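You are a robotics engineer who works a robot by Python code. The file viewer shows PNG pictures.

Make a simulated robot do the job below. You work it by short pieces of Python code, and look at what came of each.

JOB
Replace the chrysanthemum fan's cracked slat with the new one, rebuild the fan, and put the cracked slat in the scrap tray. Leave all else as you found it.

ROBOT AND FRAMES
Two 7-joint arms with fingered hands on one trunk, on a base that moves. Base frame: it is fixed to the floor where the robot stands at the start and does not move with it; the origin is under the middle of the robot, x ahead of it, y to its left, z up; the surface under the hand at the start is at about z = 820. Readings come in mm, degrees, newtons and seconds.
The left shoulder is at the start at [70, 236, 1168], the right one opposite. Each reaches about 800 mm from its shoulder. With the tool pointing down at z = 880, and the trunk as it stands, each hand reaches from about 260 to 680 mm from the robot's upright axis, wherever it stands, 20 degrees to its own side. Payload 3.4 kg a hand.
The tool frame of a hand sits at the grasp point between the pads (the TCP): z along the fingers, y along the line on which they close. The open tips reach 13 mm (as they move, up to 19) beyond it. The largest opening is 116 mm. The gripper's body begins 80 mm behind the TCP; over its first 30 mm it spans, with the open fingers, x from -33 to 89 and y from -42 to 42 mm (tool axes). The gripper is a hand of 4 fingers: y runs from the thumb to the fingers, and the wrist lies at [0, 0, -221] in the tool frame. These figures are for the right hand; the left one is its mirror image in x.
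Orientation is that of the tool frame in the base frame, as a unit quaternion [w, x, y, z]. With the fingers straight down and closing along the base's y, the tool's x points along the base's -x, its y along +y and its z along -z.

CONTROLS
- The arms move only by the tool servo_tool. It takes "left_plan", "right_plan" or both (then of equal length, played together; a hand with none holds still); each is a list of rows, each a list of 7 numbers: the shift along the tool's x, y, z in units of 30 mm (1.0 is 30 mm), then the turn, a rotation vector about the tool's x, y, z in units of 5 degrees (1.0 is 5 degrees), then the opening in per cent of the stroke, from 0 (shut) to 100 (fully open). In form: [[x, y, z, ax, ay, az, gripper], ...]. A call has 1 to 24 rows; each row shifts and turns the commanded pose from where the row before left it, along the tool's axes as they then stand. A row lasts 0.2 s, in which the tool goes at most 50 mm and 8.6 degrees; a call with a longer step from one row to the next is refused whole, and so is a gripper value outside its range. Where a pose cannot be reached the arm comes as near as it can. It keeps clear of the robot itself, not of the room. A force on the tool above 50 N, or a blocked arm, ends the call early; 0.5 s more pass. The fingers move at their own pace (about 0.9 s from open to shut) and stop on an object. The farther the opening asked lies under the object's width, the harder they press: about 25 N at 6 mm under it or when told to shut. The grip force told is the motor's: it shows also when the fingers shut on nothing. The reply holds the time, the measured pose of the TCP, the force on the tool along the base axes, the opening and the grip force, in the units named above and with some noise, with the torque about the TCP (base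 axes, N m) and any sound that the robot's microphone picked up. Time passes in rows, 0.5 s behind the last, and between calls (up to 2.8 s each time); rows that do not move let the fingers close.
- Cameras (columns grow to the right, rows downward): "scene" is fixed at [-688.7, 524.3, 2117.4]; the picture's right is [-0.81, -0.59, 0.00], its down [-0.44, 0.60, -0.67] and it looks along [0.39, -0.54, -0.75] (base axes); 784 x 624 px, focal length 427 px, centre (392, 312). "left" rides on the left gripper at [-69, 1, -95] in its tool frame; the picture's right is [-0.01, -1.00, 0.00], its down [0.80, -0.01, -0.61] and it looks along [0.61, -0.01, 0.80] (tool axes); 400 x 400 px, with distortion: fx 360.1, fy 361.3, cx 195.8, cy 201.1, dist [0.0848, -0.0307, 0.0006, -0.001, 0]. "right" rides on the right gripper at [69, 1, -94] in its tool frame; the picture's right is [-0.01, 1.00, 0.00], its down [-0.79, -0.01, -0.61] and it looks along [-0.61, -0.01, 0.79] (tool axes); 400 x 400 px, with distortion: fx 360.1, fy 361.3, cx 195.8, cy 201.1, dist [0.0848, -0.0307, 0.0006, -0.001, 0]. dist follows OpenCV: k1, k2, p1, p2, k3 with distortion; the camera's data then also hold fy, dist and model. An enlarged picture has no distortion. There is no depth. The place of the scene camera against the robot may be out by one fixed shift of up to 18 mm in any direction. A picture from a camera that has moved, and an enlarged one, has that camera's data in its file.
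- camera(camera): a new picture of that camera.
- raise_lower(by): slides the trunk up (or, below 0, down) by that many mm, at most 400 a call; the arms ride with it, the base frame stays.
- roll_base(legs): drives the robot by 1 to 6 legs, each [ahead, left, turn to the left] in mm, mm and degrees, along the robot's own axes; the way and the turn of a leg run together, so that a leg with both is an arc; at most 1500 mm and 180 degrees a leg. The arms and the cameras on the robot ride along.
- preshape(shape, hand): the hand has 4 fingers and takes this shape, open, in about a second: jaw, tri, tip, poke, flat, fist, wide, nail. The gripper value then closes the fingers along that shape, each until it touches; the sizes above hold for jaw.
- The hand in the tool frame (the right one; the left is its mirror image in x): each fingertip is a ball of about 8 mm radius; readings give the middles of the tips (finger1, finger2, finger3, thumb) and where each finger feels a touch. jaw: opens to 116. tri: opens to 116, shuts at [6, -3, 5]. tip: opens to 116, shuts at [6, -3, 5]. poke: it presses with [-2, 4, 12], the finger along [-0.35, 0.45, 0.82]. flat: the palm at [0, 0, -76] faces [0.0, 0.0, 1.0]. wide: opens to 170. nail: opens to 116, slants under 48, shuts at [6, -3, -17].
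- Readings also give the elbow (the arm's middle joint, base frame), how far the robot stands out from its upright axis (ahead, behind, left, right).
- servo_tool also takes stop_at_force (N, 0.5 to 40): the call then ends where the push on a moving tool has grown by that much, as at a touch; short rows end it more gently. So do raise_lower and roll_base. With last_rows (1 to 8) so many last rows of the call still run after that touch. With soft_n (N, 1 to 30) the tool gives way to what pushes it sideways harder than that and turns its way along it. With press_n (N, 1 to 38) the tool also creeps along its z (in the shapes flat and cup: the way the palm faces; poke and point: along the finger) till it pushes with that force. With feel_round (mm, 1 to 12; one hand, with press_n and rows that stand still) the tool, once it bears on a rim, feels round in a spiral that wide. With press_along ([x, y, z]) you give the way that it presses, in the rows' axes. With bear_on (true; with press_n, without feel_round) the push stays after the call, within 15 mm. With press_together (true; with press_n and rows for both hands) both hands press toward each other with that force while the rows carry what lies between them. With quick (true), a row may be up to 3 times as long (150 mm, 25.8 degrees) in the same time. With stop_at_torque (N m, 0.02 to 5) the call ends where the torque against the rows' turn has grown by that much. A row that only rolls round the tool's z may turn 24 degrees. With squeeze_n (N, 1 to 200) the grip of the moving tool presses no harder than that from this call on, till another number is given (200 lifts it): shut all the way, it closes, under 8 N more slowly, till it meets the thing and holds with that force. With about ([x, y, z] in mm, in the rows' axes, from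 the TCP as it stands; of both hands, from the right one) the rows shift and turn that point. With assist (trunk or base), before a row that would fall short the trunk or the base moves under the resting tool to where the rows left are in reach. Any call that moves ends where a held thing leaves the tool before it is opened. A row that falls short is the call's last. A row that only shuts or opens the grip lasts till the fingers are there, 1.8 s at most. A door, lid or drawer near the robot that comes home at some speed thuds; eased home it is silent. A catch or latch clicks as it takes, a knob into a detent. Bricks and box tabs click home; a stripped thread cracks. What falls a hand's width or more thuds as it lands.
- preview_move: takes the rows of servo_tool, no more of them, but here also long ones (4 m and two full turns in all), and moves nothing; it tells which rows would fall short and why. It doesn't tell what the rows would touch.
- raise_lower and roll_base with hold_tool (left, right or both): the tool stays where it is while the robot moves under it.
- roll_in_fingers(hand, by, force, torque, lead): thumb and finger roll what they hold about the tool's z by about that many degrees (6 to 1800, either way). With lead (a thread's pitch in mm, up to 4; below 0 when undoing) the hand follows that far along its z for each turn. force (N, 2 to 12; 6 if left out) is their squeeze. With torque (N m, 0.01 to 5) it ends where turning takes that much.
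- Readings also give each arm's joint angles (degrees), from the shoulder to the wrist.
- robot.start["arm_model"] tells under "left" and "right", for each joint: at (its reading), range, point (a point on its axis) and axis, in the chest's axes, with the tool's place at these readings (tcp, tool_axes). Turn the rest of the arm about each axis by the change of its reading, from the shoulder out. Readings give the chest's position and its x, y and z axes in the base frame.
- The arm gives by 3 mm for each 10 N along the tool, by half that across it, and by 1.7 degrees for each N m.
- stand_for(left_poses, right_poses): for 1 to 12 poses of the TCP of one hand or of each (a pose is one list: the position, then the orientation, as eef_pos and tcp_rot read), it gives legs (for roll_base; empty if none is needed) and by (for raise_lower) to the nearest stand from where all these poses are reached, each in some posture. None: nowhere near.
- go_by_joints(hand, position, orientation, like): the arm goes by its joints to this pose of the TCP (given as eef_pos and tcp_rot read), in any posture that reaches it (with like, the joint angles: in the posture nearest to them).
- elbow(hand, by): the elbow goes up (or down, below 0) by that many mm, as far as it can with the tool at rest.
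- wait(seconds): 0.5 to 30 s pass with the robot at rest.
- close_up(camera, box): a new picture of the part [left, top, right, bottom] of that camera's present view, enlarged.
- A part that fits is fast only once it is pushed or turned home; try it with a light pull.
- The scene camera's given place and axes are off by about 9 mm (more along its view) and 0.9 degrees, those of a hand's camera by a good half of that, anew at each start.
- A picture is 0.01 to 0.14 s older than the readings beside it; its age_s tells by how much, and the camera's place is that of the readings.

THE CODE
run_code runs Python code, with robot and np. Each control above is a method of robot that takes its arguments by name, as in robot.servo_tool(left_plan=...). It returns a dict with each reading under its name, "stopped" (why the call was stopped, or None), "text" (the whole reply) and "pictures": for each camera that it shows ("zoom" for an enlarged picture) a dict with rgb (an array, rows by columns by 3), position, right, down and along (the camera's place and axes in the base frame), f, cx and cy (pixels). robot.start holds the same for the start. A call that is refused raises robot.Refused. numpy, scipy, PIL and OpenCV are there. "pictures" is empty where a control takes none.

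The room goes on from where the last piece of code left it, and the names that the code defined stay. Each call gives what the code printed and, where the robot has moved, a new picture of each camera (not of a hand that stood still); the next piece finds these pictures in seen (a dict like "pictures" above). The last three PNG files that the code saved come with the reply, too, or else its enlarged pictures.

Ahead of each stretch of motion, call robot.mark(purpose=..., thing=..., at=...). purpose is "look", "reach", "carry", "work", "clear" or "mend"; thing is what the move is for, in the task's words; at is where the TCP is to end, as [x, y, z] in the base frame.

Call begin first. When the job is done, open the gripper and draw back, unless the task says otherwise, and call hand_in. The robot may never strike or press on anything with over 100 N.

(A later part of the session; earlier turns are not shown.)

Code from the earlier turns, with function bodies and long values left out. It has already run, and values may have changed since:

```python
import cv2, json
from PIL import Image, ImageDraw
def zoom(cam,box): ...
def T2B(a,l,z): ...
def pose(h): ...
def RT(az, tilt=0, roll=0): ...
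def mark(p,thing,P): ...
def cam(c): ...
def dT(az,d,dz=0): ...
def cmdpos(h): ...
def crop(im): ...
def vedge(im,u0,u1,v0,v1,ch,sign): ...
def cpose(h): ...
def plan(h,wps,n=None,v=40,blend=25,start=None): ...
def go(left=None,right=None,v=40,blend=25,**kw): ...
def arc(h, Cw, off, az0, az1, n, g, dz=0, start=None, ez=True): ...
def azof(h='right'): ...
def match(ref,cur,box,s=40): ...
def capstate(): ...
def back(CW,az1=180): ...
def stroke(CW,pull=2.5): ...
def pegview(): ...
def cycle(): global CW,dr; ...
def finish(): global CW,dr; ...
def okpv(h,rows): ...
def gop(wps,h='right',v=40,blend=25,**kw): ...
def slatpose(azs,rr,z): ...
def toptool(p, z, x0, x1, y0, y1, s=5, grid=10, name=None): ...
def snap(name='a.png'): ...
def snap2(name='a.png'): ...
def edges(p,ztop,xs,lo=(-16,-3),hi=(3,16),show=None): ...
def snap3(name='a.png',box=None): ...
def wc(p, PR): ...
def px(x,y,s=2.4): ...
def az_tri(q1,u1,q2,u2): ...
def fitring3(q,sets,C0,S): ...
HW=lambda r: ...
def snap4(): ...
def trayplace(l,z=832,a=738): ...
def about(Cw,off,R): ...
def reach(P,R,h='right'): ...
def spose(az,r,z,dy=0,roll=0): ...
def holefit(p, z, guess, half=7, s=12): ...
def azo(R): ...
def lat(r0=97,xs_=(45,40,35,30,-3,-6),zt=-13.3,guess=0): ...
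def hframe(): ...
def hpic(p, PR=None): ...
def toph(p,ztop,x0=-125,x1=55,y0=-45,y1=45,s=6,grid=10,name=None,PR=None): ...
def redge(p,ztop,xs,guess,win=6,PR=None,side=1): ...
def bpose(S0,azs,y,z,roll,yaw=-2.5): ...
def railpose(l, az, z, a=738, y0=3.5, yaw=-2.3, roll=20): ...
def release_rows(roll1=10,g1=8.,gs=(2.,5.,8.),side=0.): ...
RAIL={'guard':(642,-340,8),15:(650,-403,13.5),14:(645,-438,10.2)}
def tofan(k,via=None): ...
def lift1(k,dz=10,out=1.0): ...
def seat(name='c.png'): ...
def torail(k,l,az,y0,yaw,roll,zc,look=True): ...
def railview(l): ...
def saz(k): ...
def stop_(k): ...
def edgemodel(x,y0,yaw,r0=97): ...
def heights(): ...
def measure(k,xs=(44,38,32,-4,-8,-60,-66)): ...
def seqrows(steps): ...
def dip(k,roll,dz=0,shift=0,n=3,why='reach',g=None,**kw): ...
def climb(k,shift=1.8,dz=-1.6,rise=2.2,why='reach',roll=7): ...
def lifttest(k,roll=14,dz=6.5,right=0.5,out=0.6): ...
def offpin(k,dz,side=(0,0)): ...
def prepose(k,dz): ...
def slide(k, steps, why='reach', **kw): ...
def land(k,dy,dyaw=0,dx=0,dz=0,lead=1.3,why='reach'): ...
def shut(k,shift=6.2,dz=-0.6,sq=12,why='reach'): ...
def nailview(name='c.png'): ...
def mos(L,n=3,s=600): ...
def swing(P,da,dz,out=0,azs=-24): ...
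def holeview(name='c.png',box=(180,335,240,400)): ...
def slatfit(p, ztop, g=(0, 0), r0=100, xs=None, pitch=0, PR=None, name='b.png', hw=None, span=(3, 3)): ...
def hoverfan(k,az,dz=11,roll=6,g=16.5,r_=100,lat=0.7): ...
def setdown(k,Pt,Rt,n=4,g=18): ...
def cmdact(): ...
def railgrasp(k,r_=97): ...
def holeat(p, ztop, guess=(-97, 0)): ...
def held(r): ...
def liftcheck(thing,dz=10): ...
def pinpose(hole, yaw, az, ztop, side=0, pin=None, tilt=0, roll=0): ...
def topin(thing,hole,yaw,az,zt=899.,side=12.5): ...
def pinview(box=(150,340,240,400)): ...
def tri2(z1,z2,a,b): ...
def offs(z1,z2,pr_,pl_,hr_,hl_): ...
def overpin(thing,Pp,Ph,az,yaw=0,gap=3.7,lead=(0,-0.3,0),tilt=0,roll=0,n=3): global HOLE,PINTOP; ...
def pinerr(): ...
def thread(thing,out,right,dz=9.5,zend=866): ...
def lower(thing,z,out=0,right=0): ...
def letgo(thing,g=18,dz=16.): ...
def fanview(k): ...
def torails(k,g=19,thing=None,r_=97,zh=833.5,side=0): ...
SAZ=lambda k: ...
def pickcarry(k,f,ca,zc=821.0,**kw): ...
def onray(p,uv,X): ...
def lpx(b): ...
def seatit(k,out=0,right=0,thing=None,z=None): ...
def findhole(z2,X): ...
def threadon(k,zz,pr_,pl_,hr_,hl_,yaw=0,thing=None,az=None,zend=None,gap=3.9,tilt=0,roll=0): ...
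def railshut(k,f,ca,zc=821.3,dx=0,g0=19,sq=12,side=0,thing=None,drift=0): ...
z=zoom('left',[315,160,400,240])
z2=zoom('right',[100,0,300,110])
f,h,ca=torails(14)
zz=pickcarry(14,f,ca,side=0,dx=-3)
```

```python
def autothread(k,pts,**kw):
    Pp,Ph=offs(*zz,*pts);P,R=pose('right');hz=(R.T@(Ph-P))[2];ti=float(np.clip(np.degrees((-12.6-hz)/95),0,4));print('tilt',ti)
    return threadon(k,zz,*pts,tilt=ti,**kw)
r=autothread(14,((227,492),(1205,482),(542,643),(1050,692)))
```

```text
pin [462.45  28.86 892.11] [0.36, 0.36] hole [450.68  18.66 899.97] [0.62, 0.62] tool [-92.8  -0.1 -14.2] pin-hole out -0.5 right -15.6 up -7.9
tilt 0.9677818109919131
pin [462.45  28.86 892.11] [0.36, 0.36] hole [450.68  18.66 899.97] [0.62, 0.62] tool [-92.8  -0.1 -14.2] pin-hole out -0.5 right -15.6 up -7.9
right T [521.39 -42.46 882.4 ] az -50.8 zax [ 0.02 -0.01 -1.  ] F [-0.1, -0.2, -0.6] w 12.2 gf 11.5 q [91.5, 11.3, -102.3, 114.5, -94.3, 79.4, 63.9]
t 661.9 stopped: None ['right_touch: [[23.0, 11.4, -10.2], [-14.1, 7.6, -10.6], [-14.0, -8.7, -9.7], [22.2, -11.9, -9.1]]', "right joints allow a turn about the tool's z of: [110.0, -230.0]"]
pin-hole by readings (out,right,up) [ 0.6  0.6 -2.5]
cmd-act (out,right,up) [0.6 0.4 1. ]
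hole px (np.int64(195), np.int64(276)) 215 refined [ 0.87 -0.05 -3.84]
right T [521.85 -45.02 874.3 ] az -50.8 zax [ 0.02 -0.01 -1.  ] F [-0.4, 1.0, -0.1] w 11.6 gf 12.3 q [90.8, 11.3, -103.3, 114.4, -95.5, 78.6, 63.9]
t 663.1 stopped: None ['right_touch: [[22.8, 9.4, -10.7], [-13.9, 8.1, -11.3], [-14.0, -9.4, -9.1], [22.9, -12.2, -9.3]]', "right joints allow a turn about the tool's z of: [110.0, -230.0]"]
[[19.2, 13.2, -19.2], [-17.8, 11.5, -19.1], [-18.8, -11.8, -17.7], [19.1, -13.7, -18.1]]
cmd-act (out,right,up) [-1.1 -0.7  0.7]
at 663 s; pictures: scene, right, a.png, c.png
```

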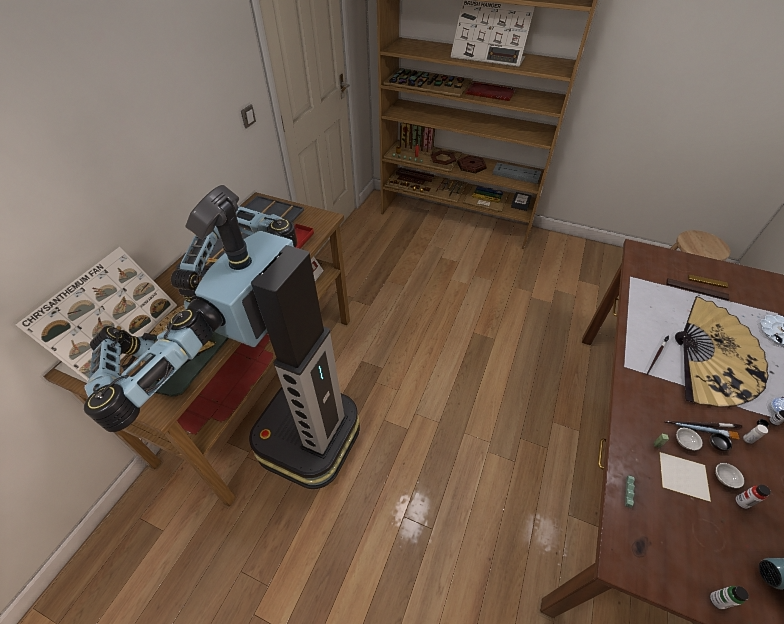

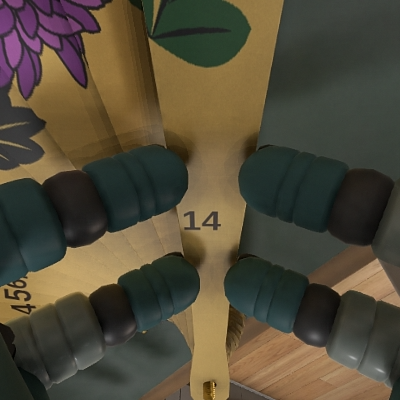

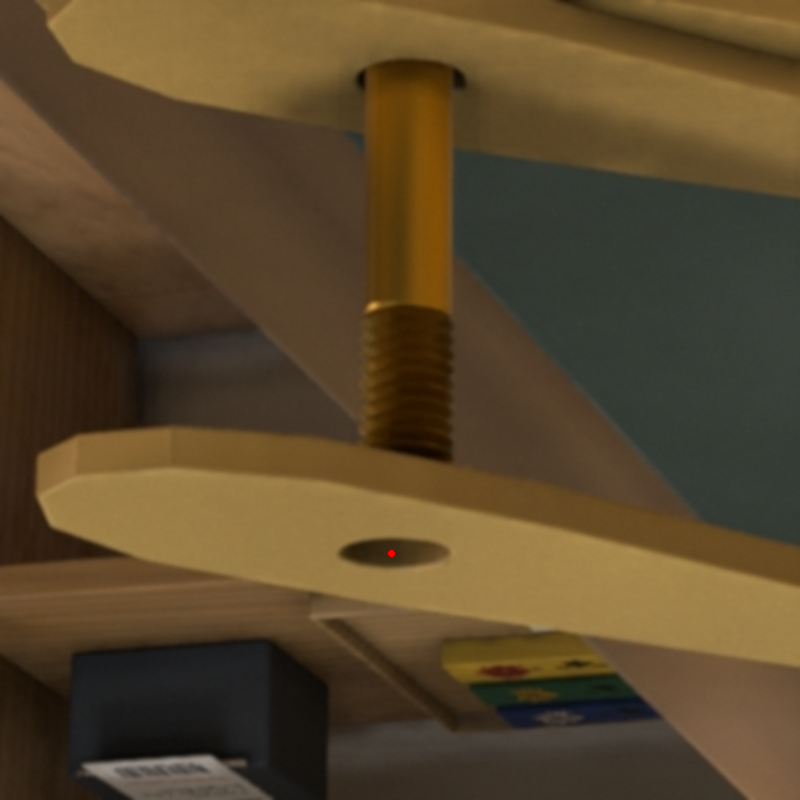

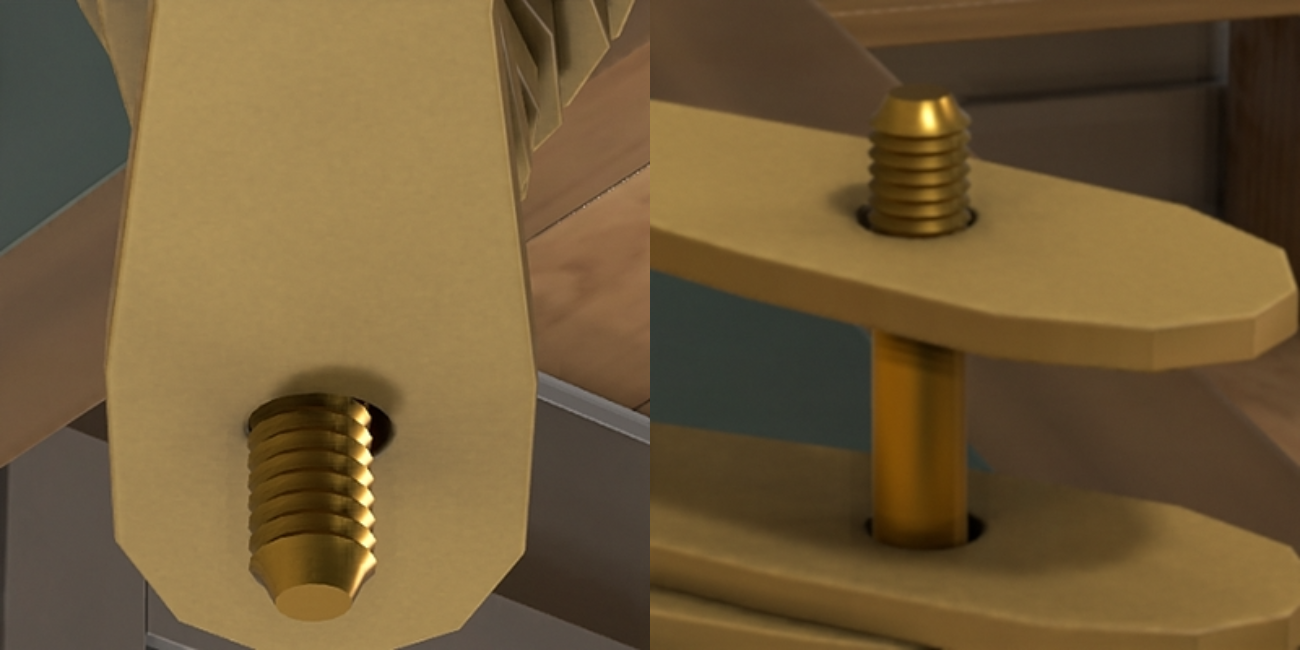

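```python
ok=seatit(14,out=-0.6,right=-0.4)
```

```text
right T [522.4  -43.92 862.  ] az -50.8 zax [ 0.01 -0.01 -1.  ] F [-1.0, -1.1, 0.8] w 11.5 gf 12.1 q [89.5, 10.8, -104.8, 113.4, -97.2, 77.4, 63.9]
t 664.1 stopped: None ['right_touch: [[23.1, 10.6, -9.5], [-13.8, 7.8, -10.9], [-13.7, -9.0, -8.8], [23.7, -12.0, -9.4]]', "right joints allow a turn about the tool's z of: [110.0, -230.0]"]
[[19.2, 13.2, -19.2], [-17.8, 11.5, -19.1], [-18.8, -11.8, -17.7], [19.2, -14.7, -16.7]]
cmd-act (out,right,up) [-1.3 -0.4 -1.2]
shift in the fingers (array([-0.47, -0.22]), 0.9810366034507751)
right T [522.16 -42.22 877.3 ] az -50.8 zax [ 0.02 -0.01 -1.  ] F [-0.1, 0.5, 0.4] w 22.2 gf 0.1 q [90.7, 11.0, -103.1, 114.0, -95.4, 78.8, 63.8]
t 666.2 stopped: None ["right joints allow a turn about the tool's z of: [110.0, -230.0]"]
at 666 s; pictures: scene, right, c.png, b.png, a.png
```

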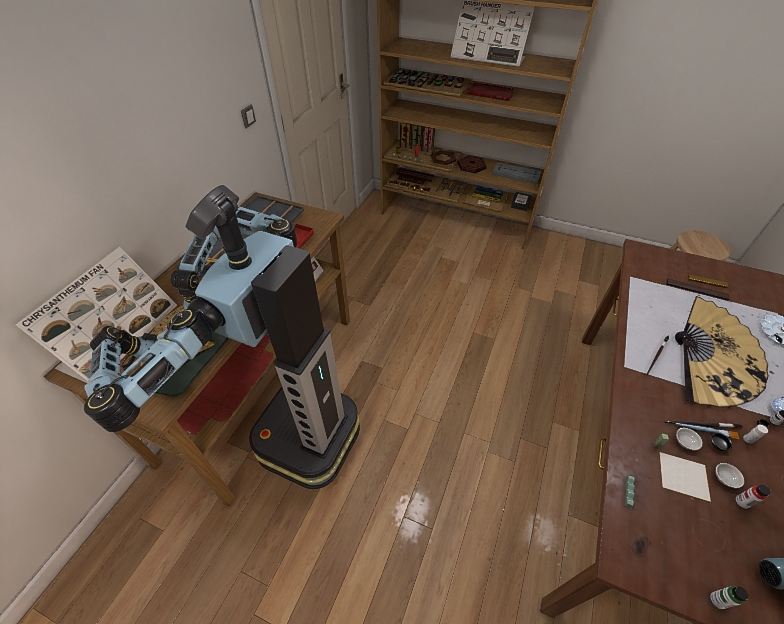

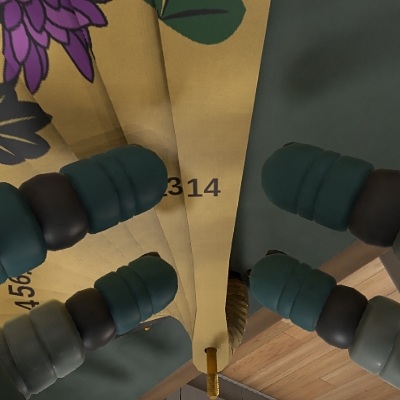

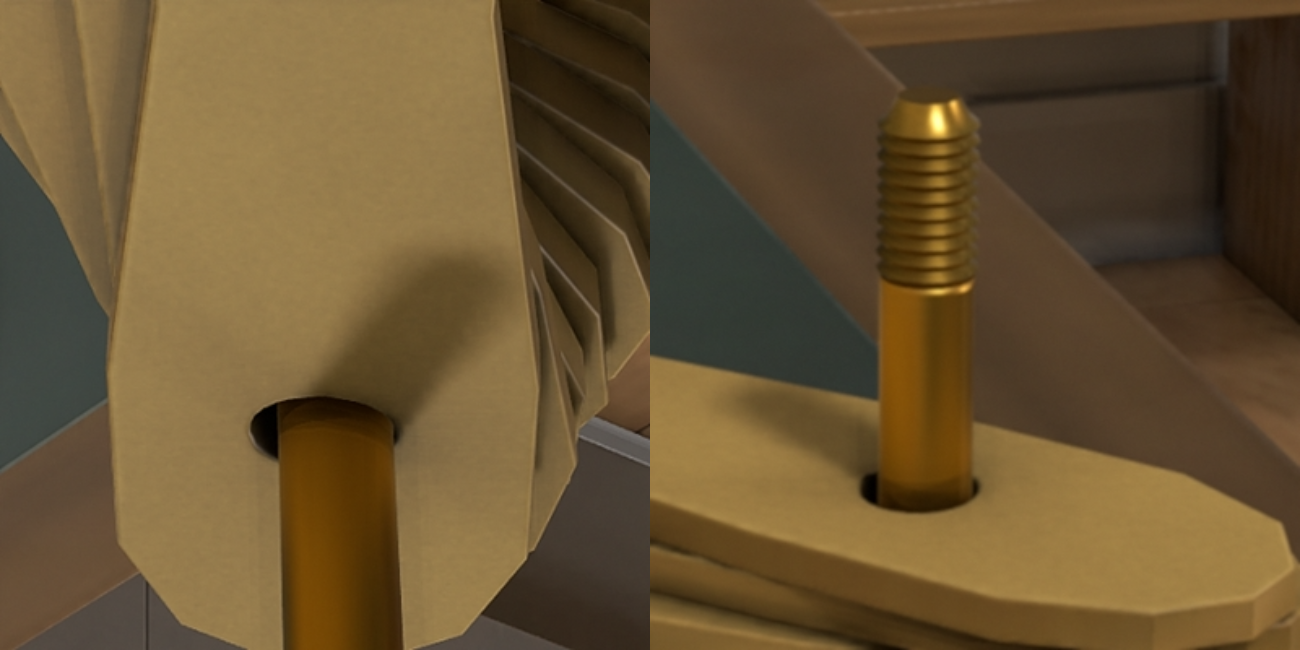

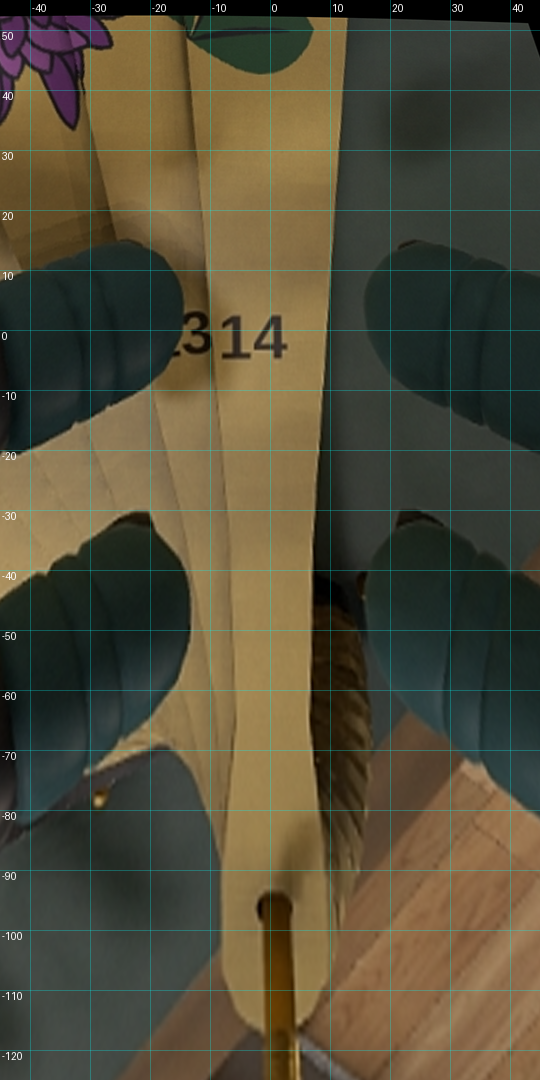

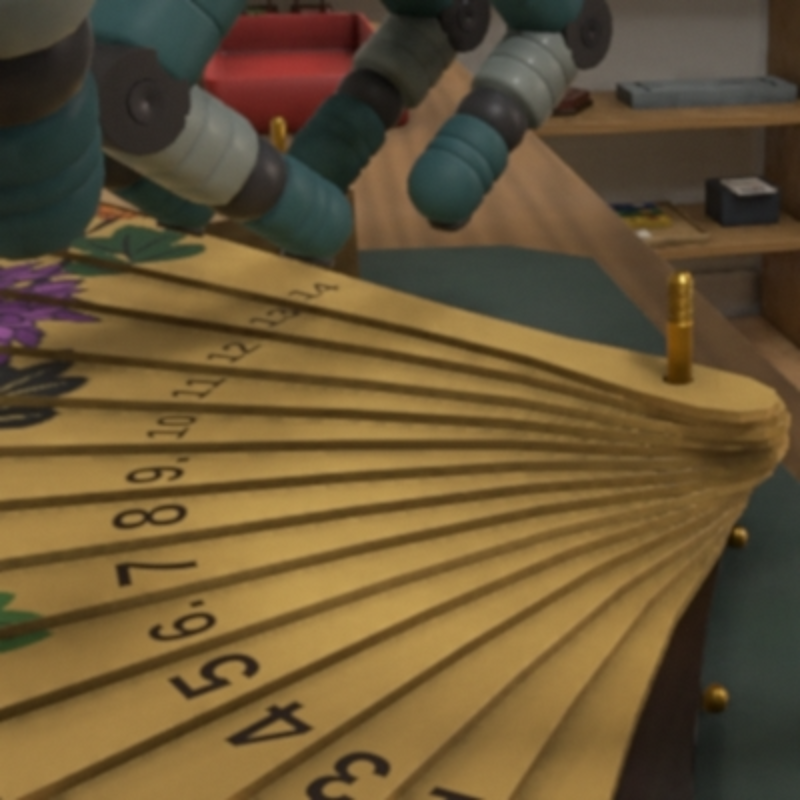

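```python
f,h,ca=torails(15);railview(-370)
```

```text
right T [ 739.86 -380.76  834.4 ] az 13.5 zax [ 0.01  0.   -1.  ] F [0.1, -0.3, -0.5] w 22.2 gf 0.2 q [87.6, 50.4, -106.5, 81.8, -89.1, 71.3, -72.5]
t 670.1 stopped: None ["right joints allow a turn about the tool's z of: [240.0, -100.0]"]
[[18.3, 18.8, -17.2], [-19.4, 19.4, -17.8], [-18.5, -17.9, -18.5], [19.3, -18.6, -17.9]]
centre y0 0.60 yaw -0.06 width scale 0.962 score 111
hole x -94.6 y 0.7 area 27
cmd-act (out,right,up) [-0.5  0.7 -1. ]
at 670 s; pictures: scene, right, a.png, b.png
```

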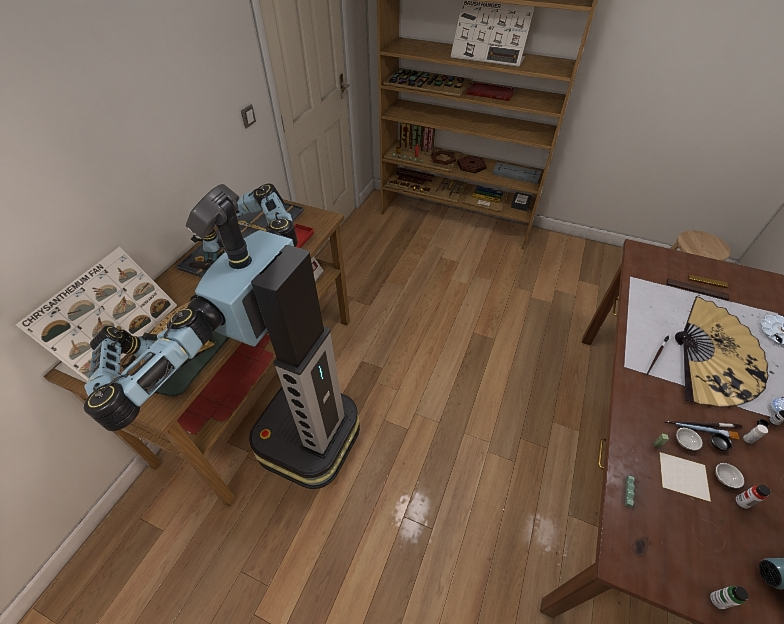

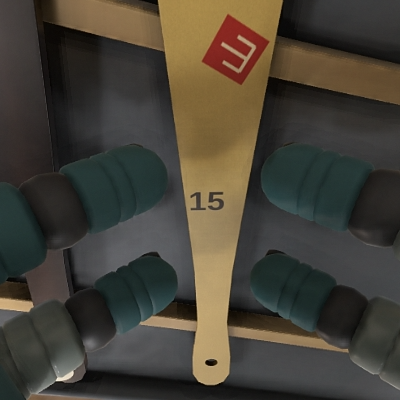

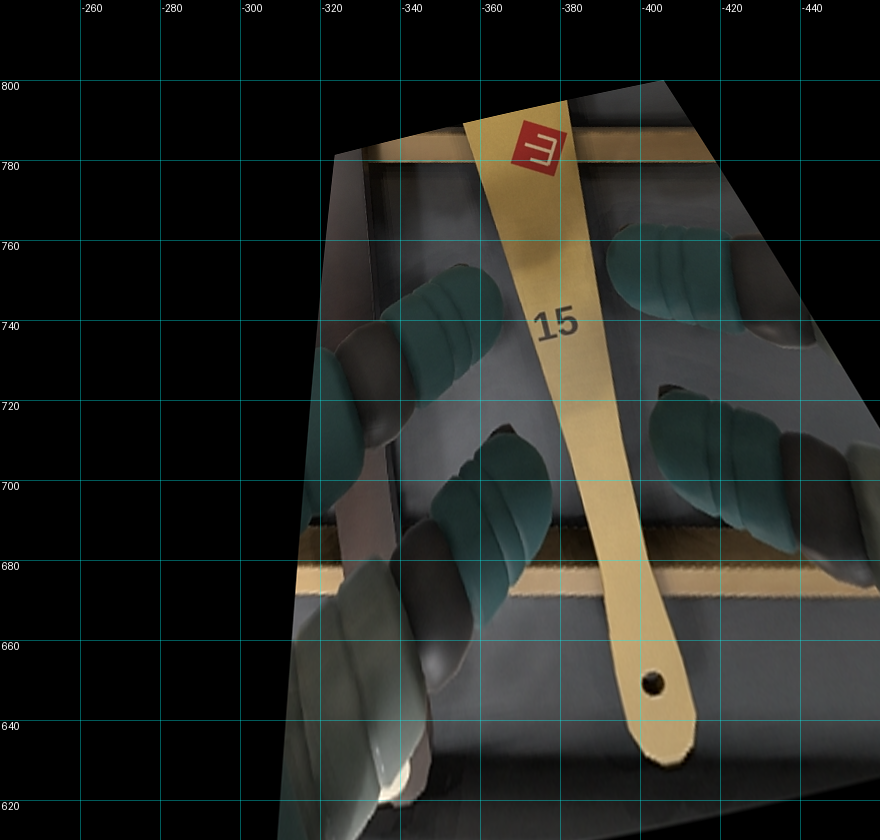

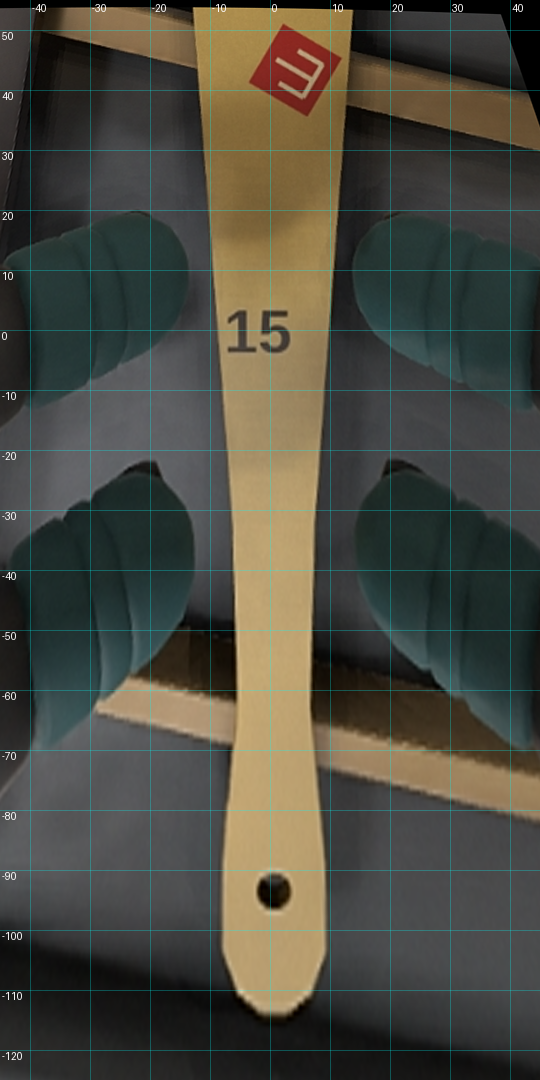

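```python
zz=pickcarry(15,f,ca,side=0,dx=2)
```

```text
right T [ 742.1  -380.34  824.2 ] az 13.3 zax [-0. -0. -1.] F [-0.8, -0.3, 3.8] w 14.0 gf 9.8 q [86.2, 48.9, -106.6, 79.4, -89.0, 70.4, -73.2]
t 672.7 stopped: None ['right_touch: [[21.7, 10.8, -10.9], [-14.1, 7.5, -11.2], [-13.9, -9.1, -10.2], [20.7, -11.4, -10.9]]', "right joints allow a turn about the tool's z of: [240.0, -90.0]"]
[[18.8, 14.3, -19.8], [-19.0, 12.0, -18.7], [-19.8, -10.9, -18.6], [19.3, -14.5, -18.8]]
tips (y,z): [(14.3, 844.0), (12.0, 843.0), (-10.9, 842.8), (-14.5, 842.9)]
cmd-act (out,right,up) [-0.2  0.1 -3.2]
right T [ 743.42 -379.51  834.2 ] az 13.5 zax [-0.   -0.01 -1.  ] F [0.3, 0.4, 0.0] w 13.7 gf 11.9 q [87.2, 49.4, -106.1, 80.2, -88.8, 71.9, -73.1]
t 673.8 stopped: None ['right_touch: [[21.3, 10.3, -10.5], [-14.0, 7.7, -11.1], [-14.0, -8.5, -10.8], [21.8, -12.2, -10.1]]', "right joints allow a turn about the tool's z of: [240.0, -90.0]"]
[[18.8, 14.3, -19.8], [-19.0, 12.0, -18.7], [-19.8, -10.9, -18.6], [19.3, -14.5, -18.8]] (array([ 0.9 , -0.86]), 0.992462694644928)
hole x -98.0 y -0.0 area 28
right T [501.61 -61.3  885.6 ] az -59.8 zax [-0. -0. -1.] F [1.6, 0.1, 0.1] w 12.9 gf 12.4 q [93.0, 15.1, -103.3, 121.2, -93.7, 77.6, 75.4]
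t 677.5 stopped: None ['right_touch: [[23.2, 11.0, -10.2], [-13.4, 8.1, -9.5], [-13.7, -9.2, -10.9], [22.5, -12.1, -9.8]]', "right joints allow a turn about the tool's z of: [100.0, -240.0]"]
[[18.3, 13.0, -18.3], [-19.0, 12.0, -18.7], [-19.8, -10.9, -18.6], [18.5, -14.9, -18.4]]
cmd-act (out,right,up) [2.  0.9 0.4]
at 677 s; pictures: scene, right, a.png, c.png
```

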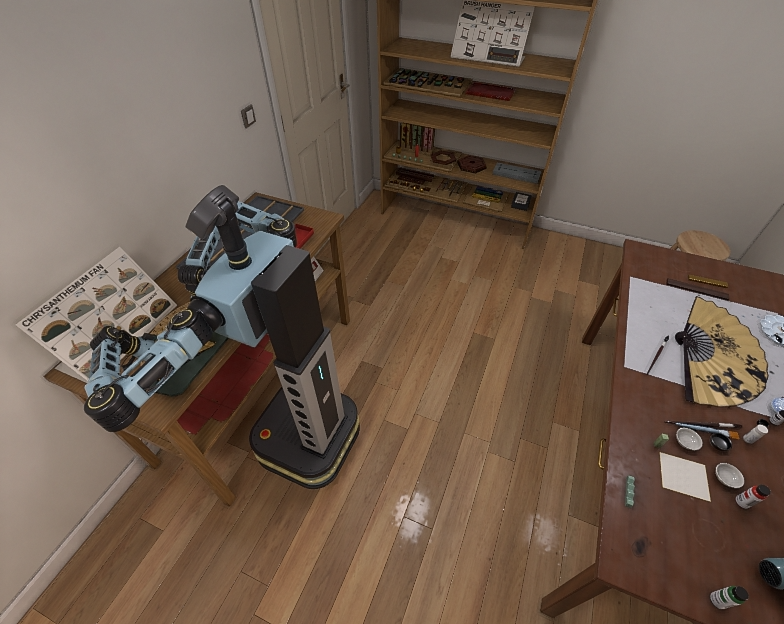

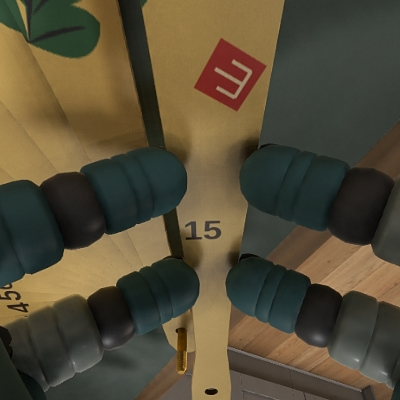

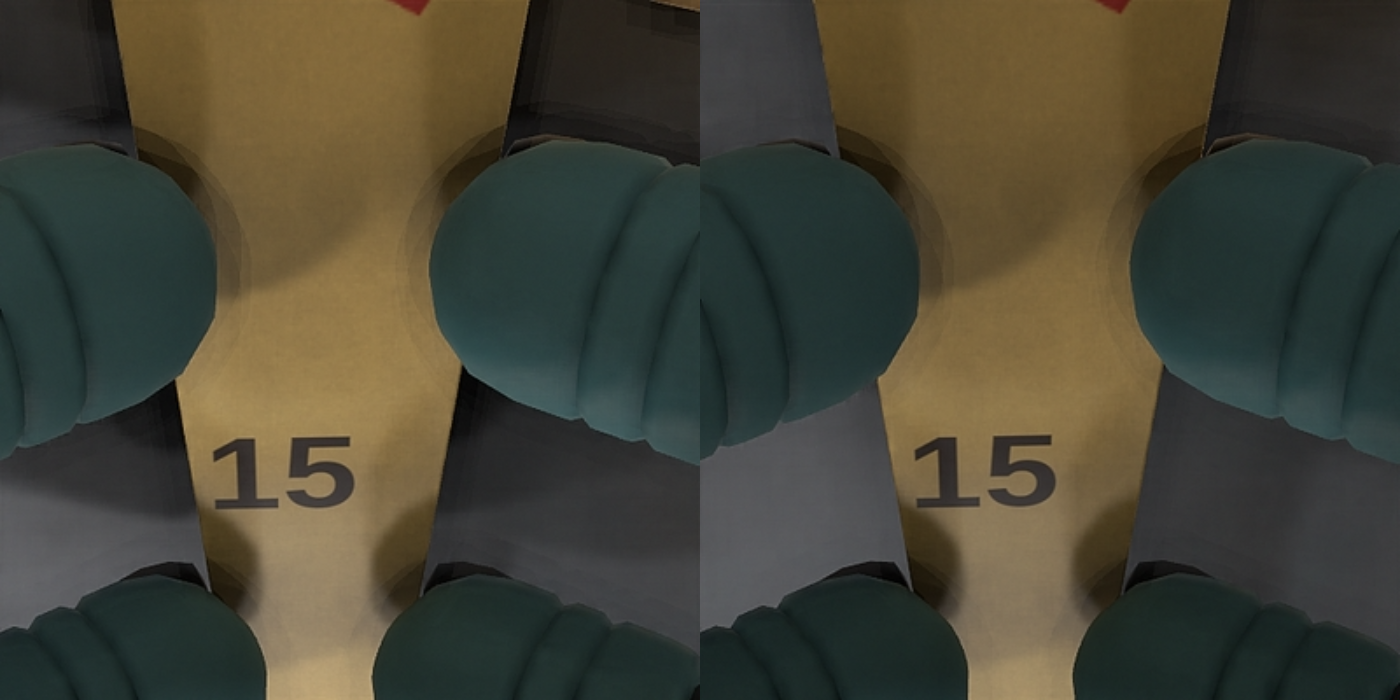

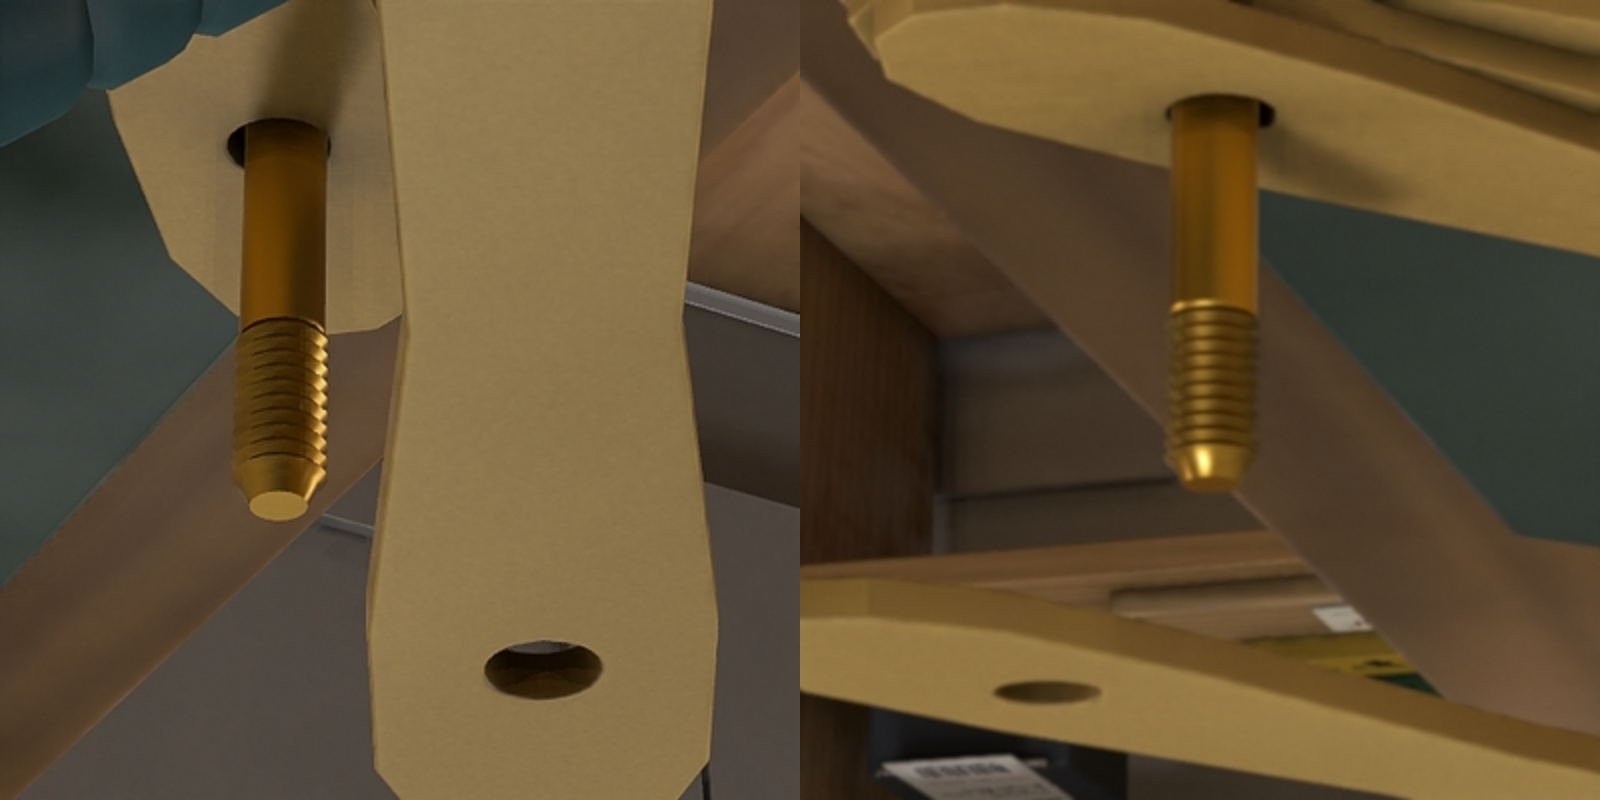

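```python
r=autothread(15,((278,505),(1210,482),(543,670),(1048,692)))
```

```text
pin [463.55  29.81 891.14] [0.19, 0.19] hole [452.4   22.71 899.74] [0.15, 0.15] tool [-97.4   0.3 -13.9] pin-hole out -0.5 right -13.2 up -8.6
tilt 0.759371643292292
pin [463.55  29.81 891.14] [0.19, 0.19] hole [452.4   22.71 899.74] [0.15, 0.15] tool [-97.4   0.3 -13.9] pin-hole out -0.5 right -13.2 up -8.6
right T [513.21 -53.85 883.  ] az -59.8 zax [ 0.01 -0.   -1.  ] F [0.3, 0.5, -0.7] w 12.4 gf 11.6 q [92.8, 13.4, -103.5, 118.1, -94.2, 77.7, 74.1]
t 678.7 stopped: None ['right_touch: [[23.3, 11.1, -10.3], [-14.2, 7.1, -9.8], [-14.4, -9.7, -10.4], [22.9, -11.8, -9.9]]', "right joints allow a turn about the tool's z of: [100.0, -240.0]"]
pin-hole by readings (out,right,up) [ 0.2  0.5 -4.8]
cmd-act (out,right,up) [ 0.4 -0.2 -0.4]
hole px (np.int64(210), np.int64(275)) 218 refined [ 0.05  1.   -3.86]
right T [512.17 -53.93 874.  ] az -59.8 zax [ 0.01 -0.   -1.  ] F [-0.7, -0.3, -0.2] w 12.4 gf 11.9 q [92.0, 13.3, -104.6, 117.9, -95.6, 76.9, 74.4]
t 680.4 stopped: None ['right_touch: [[23.2, 10.5, -10.3], [-13.9, 7.5, -10.0], [-13.4, -8.7, -9.6], [23.5, -11.8, -8.6]]', "right joints allow a turn about the tool's z of: [100.0, -240.0]"]
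[[18.3, 13.0, -18.3], [-19.4, 11.2, -18.4], [-19.8, -10.9, -18.6], [18.5, -14.9, -18.4]]
cmd-act (out,right,up) [ 0.8  0.1 -0.4]
at 680 s; pictures: scene, right, a.png, c.png
```

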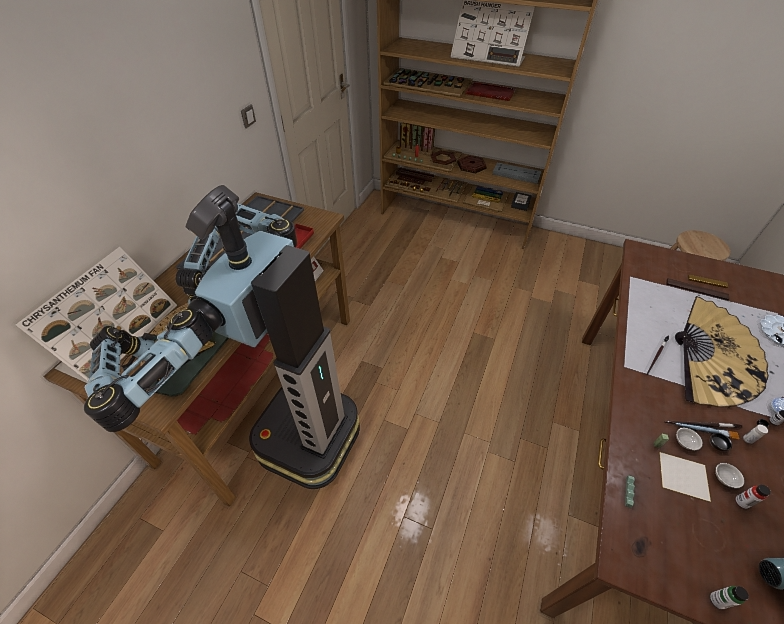

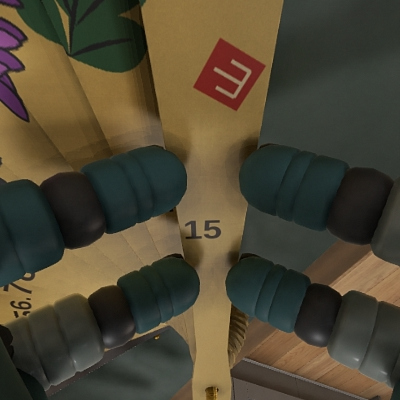

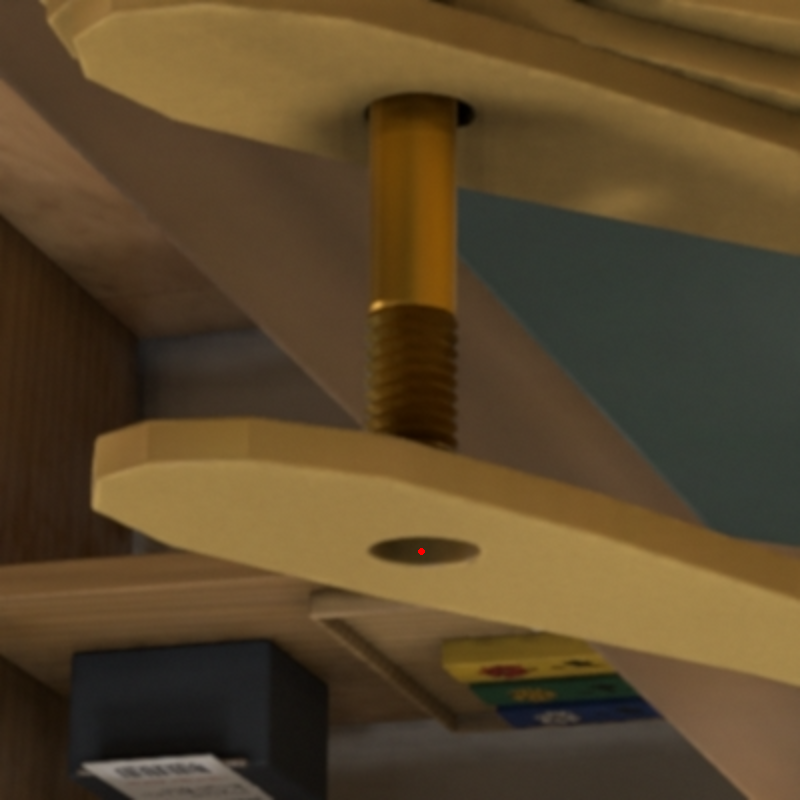

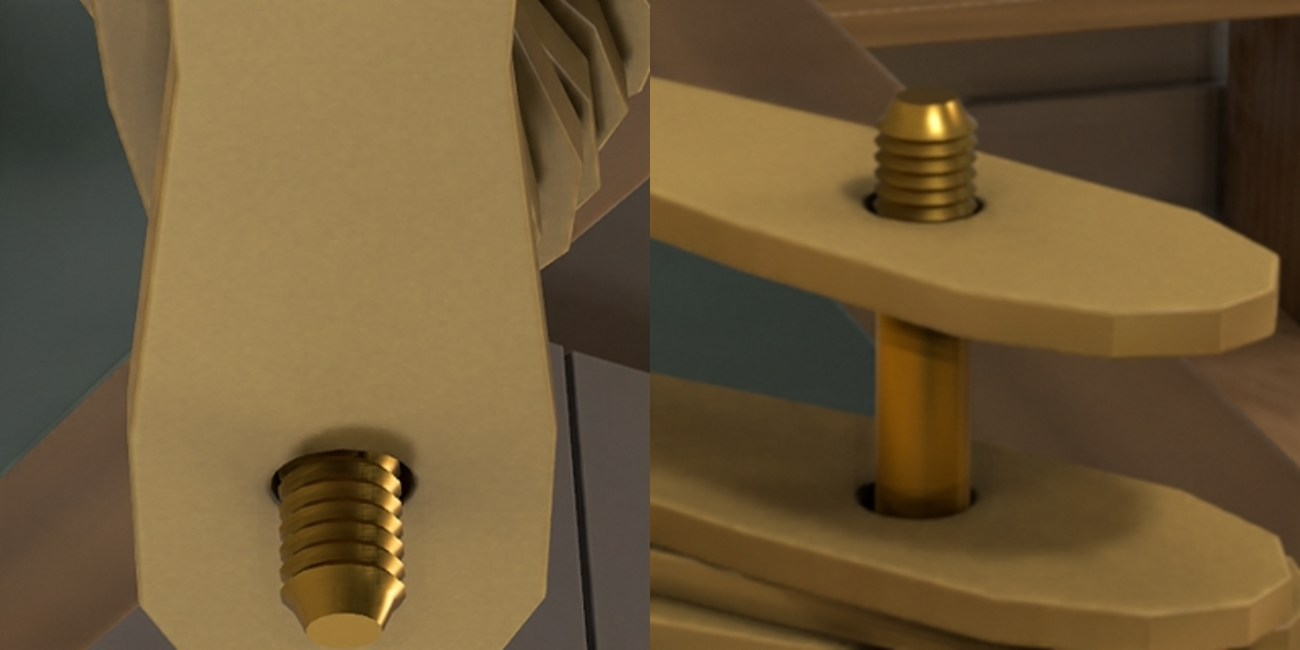

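```python
ok=seatit(15,out=0,right=0)
```

```text
right T [512.26 -54.46 862.9 ] az -59.8 zax [ 0.01 -0.   -1.  ] F [-0.2, 0.4, 0.0] w 12.4 gf 11.9 q [91.0, 13.0, -105.8, 117.3, -97.0, 76.1, 74.4]
t 681.4 stopped: None ['right_touch: [[22.4, 11.1, -10.4], [-14.5, 7.6, -9.6], [-14.3, -9.3, -9.8], [22.9, -12.3, -9.4]]', "right joints allow a turn about the tool's z of: [100.0, -240.0]"]
[[18.3, 13.0, -18.3], [-19.4, 11.2, -18.4], [-18.4, -12.1, -17.9], [18.5, -14.9, -18.4]]
cmd-act (out,right,up) [0.1 0.  0.1]
shift in the fingers (array([-0.09, -0.17]), 0.9927906394004822)
right T [510.6  -55.01 879.9 ] az -59.8 zax [ 0.01 -0.   -1.  ] F [-0.4, 0.0, 0.5] w 22.2 gf 0.1 q [92.4, 13.7, -104.0, 118.4, -95.0, 77.4, 74.3]
t 683.6 stopped: None ["right joints allow a turn about the tool's z of: [100.0, -240.0]"]
at 684 s; pictures: scene, right, c.png, b.png, a.png
```

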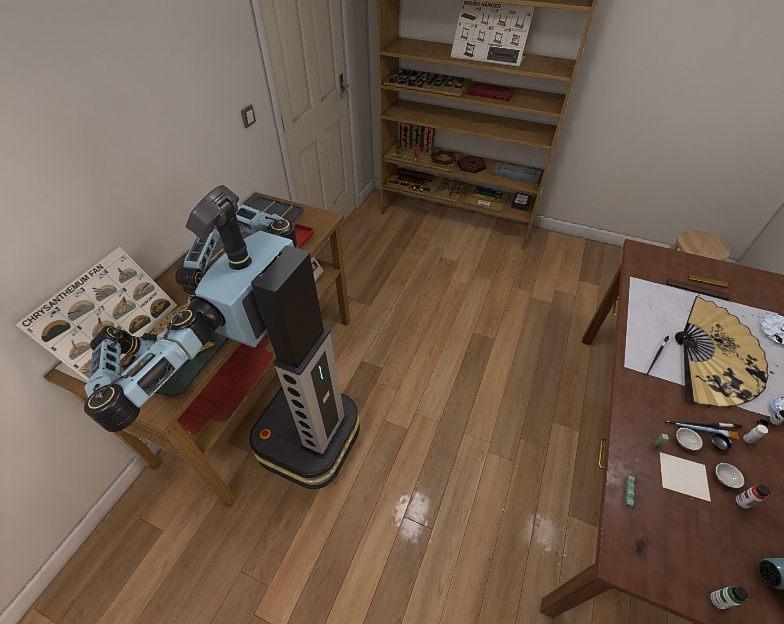

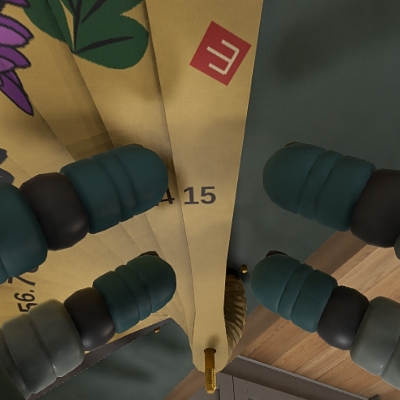

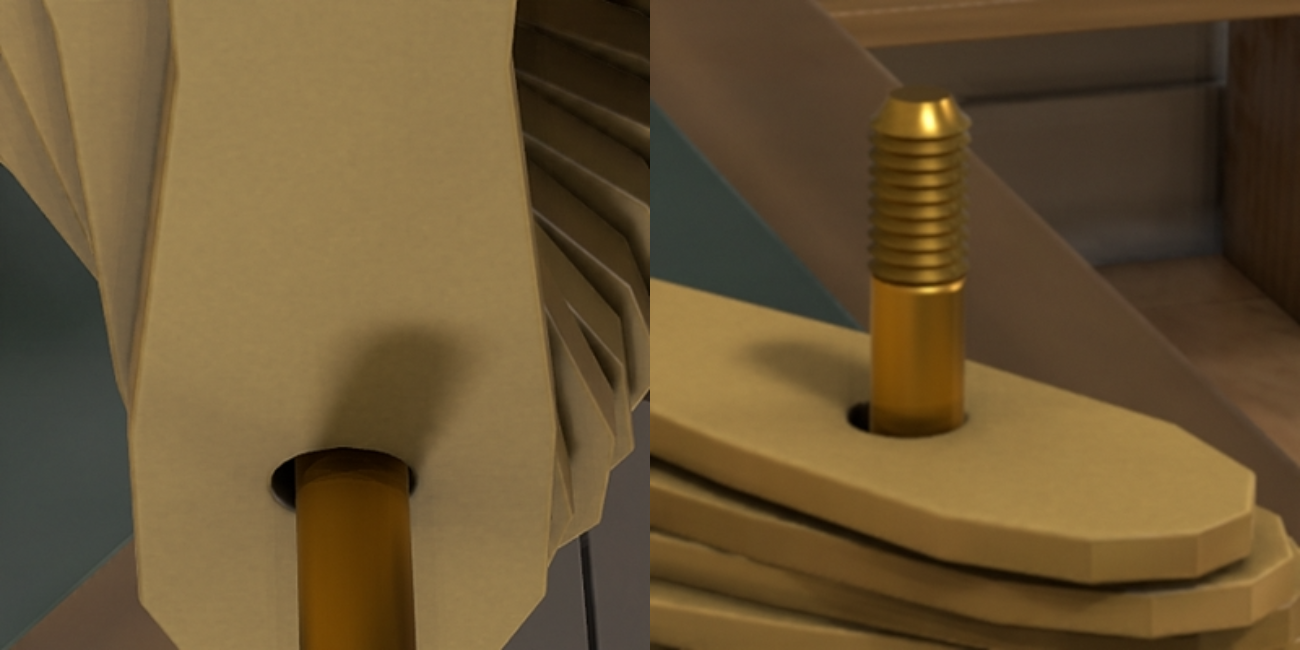

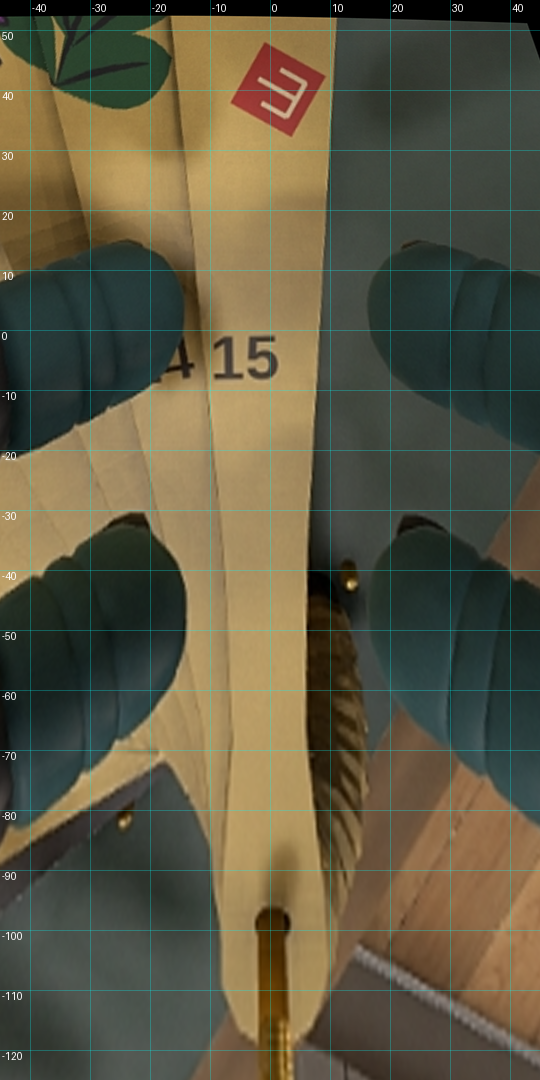

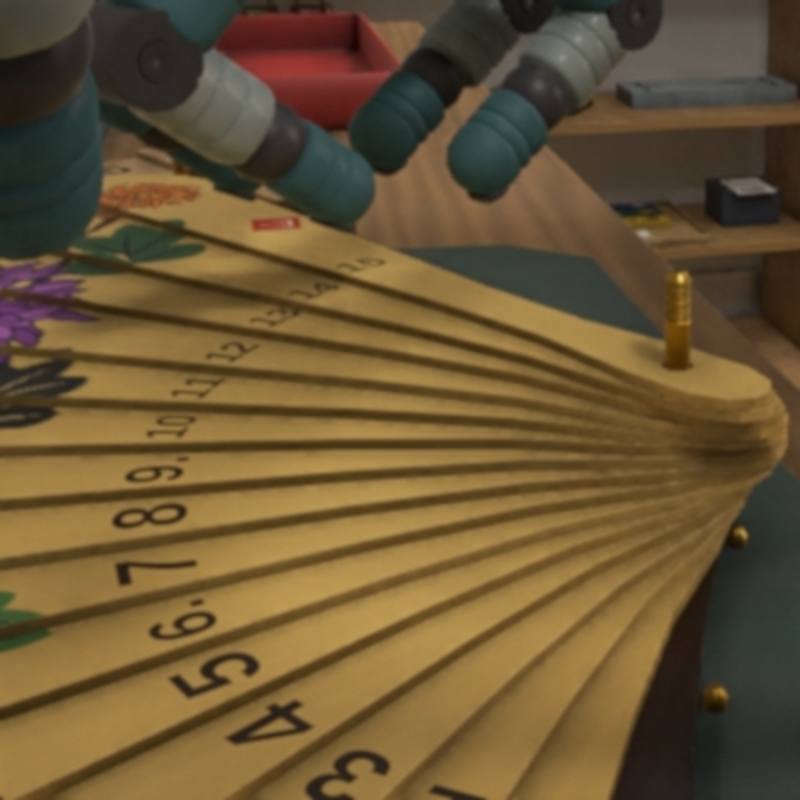

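```python
W0=T2B(641.5,-335,0);Rg=RT(8);Ph=W0+dT(8,-19,845);P,R=cpose('right');g=19
mark('reach','washer',W0+dT(8,-19,830.5))
r=gop([(P*np.array([1,1,0])+dT(azo(R)-40,8,898),R,g),(T2B(590,-200,903),RT(-25),g),(Ph+dT(110,10,24),Rg,g),(Ph,Rg,g)],v=42,blend=30)
print(r['right_fingertips']);pr=cam('right');toph(pr,837.7,x0=-25,x1=55,y0=-30,y1=30,s=12,grid=5,name='b.png')
zw=zoom('right',[165,70,265,190]);Image.fromarray(cv2.resize(zw['rgb'],(1000,1000),interpolation=cv2.INTER_CUBIC)).save('a.png');ca=cmdact()
```

```text
right T [ 622.75 -337.17  846.6 ] az 8.0 zax [ 0.  0. -1.] F [-0.2, 0.2, -0.2] w 22.2 gf 0.1 q [91.7, 64.8, -110.9, 116.1, -98.3, 72.2, -46.1]
t 687.4 stopped: None ["right joints allow a turn about the tool's z of: [220.0, -120.0]"]
[[18.6, 19.3, -16.9], [-19.6, 18.9, -17.7], [-18.5, -18.6, -17.3], [19.7, -19.0, -16.9]]
cmd-act (out,right,up) [ 0.9  0.2 -0.6]
at 687 s; pictures: scene, right, b.png, a.png
```

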